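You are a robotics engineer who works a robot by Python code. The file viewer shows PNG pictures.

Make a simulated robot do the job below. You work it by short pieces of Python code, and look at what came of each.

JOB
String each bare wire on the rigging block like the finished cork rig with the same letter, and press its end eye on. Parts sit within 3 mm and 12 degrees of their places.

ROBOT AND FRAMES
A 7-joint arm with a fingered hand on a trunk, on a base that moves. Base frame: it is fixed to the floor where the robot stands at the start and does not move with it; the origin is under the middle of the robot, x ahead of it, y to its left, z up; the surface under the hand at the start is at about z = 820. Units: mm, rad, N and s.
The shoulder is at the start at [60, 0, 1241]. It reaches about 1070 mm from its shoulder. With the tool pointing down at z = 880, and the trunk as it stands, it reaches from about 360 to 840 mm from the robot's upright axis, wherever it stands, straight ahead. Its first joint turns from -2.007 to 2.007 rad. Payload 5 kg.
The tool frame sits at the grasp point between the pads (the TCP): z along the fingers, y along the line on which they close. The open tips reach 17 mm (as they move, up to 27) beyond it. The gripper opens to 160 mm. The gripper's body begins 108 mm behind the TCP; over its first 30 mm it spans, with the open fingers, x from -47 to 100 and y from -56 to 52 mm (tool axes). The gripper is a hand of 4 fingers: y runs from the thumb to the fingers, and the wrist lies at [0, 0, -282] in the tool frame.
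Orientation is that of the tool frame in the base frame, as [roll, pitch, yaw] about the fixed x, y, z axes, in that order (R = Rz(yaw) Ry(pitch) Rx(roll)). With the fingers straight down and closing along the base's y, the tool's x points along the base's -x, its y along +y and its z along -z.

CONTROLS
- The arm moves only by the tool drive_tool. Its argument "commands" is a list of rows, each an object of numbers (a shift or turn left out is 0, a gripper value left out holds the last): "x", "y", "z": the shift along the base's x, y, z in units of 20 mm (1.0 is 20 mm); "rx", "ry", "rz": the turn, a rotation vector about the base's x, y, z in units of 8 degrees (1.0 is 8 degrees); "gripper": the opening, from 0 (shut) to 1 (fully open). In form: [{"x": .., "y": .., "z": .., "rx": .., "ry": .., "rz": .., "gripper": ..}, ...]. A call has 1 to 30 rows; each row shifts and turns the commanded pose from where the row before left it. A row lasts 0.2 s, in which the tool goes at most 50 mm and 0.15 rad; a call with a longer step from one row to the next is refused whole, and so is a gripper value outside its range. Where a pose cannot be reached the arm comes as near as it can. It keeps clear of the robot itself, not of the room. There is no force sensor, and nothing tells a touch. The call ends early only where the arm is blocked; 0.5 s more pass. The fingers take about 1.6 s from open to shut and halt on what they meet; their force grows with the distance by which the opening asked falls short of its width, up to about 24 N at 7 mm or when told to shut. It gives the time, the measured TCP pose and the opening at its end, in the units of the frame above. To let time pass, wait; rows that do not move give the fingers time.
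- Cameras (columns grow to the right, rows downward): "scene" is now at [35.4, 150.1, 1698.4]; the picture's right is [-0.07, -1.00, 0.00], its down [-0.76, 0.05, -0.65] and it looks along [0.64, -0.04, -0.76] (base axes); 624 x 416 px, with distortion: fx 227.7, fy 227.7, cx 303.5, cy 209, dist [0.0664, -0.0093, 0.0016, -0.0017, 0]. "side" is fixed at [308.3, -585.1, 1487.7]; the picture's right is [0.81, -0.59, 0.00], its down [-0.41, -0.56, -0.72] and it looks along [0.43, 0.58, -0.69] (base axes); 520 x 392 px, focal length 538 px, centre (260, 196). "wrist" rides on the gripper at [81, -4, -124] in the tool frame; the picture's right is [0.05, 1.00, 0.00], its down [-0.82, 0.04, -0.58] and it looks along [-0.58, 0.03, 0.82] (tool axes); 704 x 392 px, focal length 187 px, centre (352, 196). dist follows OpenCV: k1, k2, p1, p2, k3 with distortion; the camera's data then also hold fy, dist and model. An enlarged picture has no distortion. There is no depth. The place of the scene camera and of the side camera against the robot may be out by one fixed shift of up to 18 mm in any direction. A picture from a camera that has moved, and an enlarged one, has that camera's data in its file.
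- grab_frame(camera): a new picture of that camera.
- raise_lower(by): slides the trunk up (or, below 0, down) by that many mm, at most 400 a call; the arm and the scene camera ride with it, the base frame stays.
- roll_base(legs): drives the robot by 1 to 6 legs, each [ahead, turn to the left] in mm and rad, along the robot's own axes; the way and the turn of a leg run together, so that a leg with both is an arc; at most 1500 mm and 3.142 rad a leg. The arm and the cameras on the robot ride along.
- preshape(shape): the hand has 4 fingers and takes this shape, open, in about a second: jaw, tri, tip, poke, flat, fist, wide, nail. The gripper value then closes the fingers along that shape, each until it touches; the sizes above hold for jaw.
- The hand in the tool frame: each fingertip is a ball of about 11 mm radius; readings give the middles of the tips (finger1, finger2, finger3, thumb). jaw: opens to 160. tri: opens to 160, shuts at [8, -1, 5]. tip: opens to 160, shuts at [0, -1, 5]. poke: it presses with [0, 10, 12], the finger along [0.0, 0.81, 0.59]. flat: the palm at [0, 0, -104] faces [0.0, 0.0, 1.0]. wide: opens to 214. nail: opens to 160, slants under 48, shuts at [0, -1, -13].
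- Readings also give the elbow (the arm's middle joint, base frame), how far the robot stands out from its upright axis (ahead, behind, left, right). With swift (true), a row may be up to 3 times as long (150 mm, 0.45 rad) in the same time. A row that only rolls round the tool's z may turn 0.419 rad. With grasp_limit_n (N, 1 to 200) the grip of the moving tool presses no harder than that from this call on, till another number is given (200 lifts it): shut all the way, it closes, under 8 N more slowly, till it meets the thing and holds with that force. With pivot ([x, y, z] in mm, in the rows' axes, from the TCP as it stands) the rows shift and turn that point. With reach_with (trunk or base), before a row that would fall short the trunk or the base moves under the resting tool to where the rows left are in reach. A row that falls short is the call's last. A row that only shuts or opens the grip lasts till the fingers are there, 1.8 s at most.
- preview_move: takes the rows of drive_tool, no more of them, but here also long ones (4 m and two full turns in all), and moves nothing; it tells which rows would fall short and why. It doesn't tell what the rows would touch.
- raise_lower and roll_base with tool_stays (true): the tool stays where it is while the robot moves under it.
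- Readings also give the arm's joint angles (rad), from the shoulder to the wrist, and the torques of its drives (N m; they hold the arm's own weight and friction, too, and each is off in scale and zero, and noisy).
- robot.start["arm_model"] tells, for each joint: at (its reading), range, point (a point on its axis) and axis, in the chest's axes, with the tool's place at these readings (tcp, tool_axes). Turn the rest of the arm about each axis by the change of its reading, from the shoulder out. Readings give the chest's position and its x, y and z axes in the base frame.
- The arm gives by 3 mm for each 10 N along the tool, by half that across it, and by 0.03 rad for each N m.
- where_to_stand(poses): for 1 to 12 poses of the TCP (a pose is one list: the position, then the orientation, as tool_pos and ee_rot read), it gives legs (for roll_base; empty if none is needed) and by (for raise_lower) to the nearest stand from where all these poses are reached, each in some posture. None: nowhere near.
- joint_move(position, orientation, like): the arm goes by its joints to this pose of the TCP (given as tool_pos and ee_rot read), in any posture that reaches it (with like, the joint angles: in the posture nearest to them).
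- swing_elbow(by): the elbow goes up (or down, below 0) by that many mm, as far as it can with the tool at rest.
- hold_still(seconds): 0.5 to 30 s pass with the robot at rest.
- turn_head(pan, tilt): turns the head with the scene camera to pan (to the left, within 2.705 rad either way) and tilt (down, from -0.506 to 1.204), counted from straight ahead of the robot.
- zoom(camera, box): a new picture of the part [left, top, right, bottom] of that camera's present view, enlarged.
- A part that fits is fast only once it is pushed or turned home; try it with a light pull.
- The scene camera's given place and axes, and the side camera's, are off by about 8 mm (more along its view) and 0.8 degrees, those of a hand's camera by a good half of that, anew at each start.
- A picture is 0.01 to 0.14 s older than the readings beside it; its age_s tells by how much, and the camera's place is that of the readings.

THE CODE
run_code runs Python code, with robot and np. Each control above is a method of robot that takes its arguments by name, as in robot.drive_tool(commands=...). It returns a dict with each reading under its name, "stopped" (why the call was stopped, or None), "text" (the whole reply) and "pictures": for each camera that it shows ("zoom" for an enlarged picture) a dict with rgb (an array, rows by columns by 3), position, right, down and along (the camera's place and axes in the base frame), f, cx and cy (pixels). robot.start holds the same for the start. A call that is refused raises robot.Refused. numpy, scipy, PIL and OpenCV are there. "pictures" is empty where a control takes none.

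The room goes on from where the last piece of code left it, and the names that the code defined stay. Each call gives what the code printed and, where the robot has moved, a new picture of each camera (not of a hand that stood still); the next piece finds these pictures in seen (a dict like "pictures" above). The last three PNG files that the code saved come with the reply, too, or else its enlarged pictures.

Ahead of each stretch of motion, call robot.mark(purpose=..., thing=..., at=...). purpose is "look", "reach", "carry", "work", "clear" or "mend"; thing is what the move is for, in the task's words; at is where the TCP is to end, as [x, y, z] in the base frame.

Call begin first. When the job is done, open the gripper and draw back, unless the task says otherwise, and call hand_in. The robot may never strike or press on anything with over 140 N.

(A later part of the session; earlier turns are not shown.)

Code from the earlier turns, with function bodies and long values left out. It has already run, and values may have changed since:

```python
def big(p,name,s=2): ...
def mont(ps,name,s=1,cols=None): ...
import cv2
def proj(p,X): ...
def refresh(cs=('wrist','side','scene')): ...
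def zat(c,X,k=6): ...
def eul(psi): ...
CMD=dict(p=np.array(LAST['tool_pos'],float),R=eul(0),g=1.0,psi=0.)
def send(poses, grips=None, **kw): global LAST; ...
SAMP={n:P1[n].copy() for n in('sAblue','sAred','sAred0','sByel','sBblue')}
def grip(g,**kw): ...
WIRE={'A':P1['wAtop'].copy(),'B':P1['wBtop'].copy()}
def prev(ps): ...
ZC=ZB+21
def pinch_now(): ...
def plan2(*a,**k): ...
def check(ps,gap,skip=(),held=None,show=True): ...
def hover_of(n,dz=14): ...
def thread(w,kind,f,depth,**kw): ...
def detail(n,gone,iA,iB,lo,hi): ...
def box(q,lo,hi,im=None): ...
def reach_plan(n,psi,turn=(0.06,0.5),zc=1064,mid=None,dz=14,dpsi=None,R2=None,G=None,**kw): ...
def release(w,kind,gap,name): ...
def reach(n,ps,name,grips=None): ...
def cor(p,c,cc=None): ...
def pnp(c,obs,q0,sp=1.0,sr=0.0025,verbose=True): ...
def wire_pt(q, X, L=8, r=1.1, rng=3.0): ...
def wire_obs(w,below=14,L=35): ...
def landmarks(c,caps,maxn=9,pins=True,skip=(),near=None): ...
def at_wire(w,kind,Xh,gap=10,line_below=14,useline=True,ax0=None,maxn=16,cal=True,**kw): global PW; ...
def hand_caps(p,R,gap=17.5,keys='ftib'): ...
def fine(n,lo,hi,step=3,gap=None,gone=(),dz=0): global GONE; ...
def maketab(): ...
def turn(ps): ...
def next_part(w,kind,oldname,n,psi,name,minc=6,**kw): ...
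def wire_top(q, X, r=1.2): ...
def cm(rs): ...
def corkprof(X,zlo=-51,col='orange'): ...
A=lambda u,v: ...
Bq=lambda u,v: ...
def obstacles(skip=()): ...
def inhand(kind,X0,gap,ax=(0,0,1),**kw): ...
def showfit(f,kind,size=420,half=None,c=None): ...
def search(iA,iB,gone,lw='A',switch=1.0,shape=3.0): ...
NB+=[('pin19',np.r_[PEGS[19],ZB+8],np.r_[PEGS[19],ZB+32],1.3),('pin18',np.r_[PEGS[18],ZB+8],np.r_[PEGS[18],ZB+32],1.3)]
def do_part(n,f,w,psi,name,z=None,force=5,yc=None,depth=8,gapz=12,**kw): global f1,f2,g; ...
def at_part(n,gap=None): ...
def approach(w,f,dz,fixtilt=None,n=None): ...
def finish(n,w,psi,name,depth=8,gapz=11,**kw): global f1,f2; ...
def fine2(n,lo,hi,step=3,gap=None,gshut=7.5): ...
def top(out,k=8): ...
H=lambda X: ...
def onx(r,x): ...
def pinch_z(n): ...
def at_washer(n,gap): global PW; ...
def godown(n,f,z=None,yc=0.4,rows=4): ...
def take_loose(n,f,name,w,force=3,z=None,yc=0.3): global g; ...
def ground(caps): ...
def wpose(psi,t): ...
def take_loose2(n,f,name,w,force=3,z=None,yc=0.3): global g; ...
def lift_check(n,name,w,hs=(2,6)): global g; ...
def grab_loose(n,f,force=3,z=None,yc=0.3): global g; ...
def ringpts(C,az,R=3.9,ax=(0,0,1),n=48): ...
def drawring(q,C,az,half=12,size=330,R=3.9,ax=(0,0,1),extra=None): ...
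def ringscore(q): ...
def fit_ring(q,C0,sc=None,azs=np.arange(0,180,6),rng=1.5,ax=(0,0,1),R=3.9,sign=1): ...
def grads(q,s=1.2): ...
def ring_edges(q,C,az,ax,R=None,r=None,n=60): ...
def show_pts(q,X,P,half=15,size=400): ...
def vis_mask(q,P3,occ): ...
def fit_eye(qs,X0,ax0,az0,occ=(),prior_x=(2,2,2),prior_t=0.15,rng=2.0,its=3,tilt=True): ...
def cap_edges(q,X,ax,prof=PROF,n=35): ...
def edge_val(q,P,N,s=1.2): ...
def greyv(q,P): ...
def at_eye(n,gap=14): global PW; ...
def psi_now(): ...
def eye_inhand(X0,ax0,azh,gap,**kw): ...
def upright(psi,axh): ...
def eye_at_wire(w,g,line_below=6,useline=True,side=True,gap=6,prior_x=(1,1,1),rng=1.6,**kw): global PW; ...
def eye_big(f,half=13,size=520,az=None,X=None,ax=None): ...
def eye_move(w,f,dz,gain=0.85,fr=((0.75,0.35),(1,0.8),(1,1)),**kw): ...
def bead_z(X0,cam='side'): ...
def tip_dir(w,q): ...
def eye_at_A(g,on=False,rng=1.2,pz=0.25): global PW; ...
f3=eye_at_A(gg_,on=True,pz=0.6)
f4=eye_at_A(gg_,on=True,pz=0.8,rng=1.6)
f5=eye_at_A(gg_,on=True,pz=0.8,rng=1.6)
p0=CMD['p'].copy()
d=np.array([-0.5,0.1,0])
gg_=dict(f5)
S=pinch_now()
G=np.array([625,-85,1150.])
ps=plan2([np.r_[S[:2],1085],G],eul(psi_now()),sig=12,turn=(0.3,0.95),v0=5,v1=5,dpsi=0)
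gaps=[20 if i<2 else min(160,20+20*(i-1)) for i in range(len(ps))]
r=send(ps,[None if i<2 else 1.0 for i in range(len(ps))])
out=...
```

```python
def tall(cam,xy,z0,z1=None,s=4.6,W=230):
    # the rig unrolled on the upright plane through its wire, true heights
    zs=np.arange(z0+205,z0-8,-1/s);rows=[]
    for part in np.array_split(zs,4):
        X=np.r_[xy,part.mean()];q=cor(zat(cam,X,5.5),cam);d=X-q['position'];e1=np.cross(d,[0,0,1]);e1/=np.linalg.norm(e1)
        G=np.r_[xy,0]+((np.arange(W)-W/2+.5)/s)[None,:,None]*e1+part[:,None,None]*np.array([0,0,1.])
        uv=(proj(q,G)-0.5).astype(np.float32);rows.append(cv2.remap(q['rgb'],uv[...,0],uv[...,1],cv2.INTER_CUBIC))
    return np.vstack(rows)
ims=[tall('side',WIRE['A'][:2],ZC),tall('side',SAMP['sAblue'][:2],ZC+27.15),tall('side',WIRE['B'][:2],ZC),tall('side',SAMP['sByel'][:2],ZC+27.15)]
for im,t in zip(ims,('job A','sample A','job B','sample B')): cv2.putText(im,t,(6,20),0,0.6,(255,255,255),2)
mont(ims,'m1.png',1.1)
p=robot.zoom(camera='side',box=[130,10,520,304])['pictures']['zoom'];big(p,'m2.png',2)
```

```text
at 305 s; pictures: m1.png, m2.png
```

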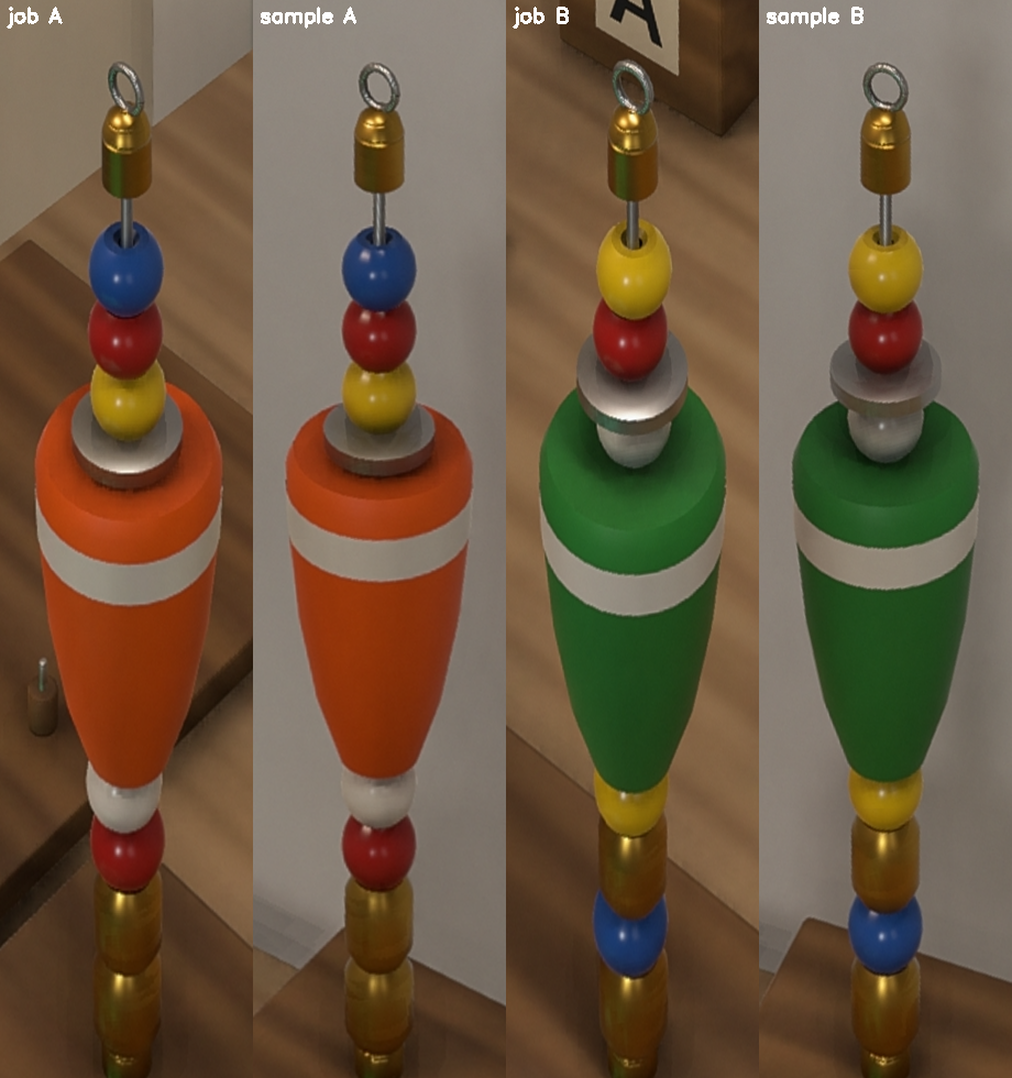

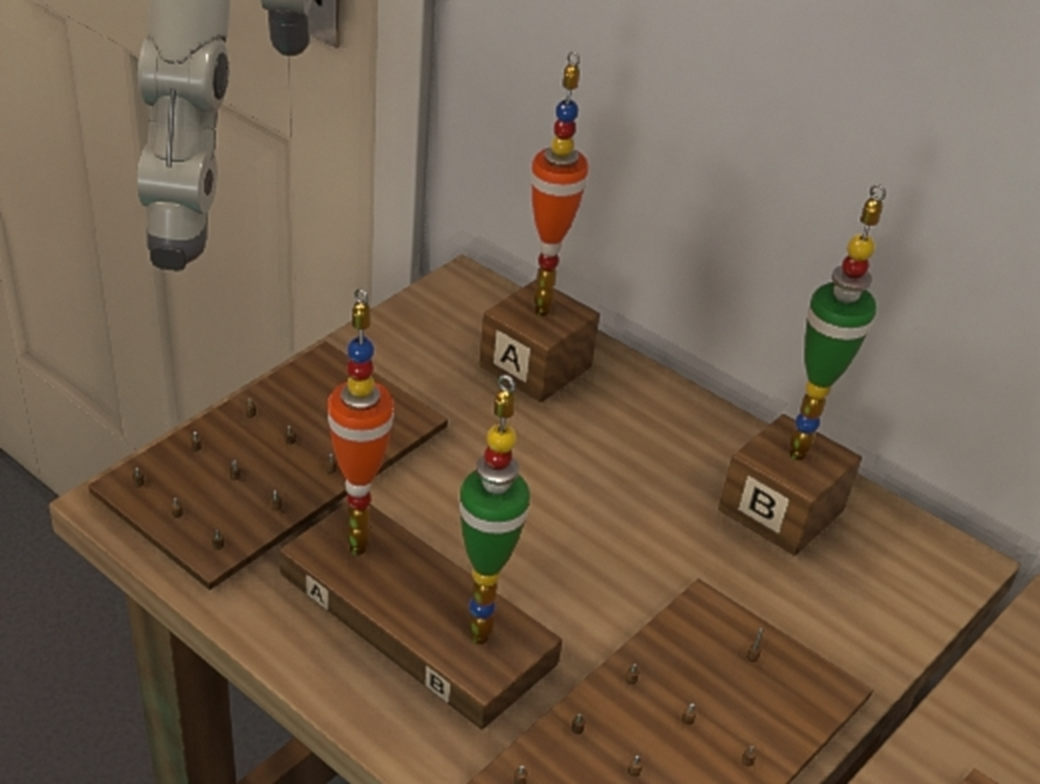

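Request:
hand_in()

```text
Handed in.
```

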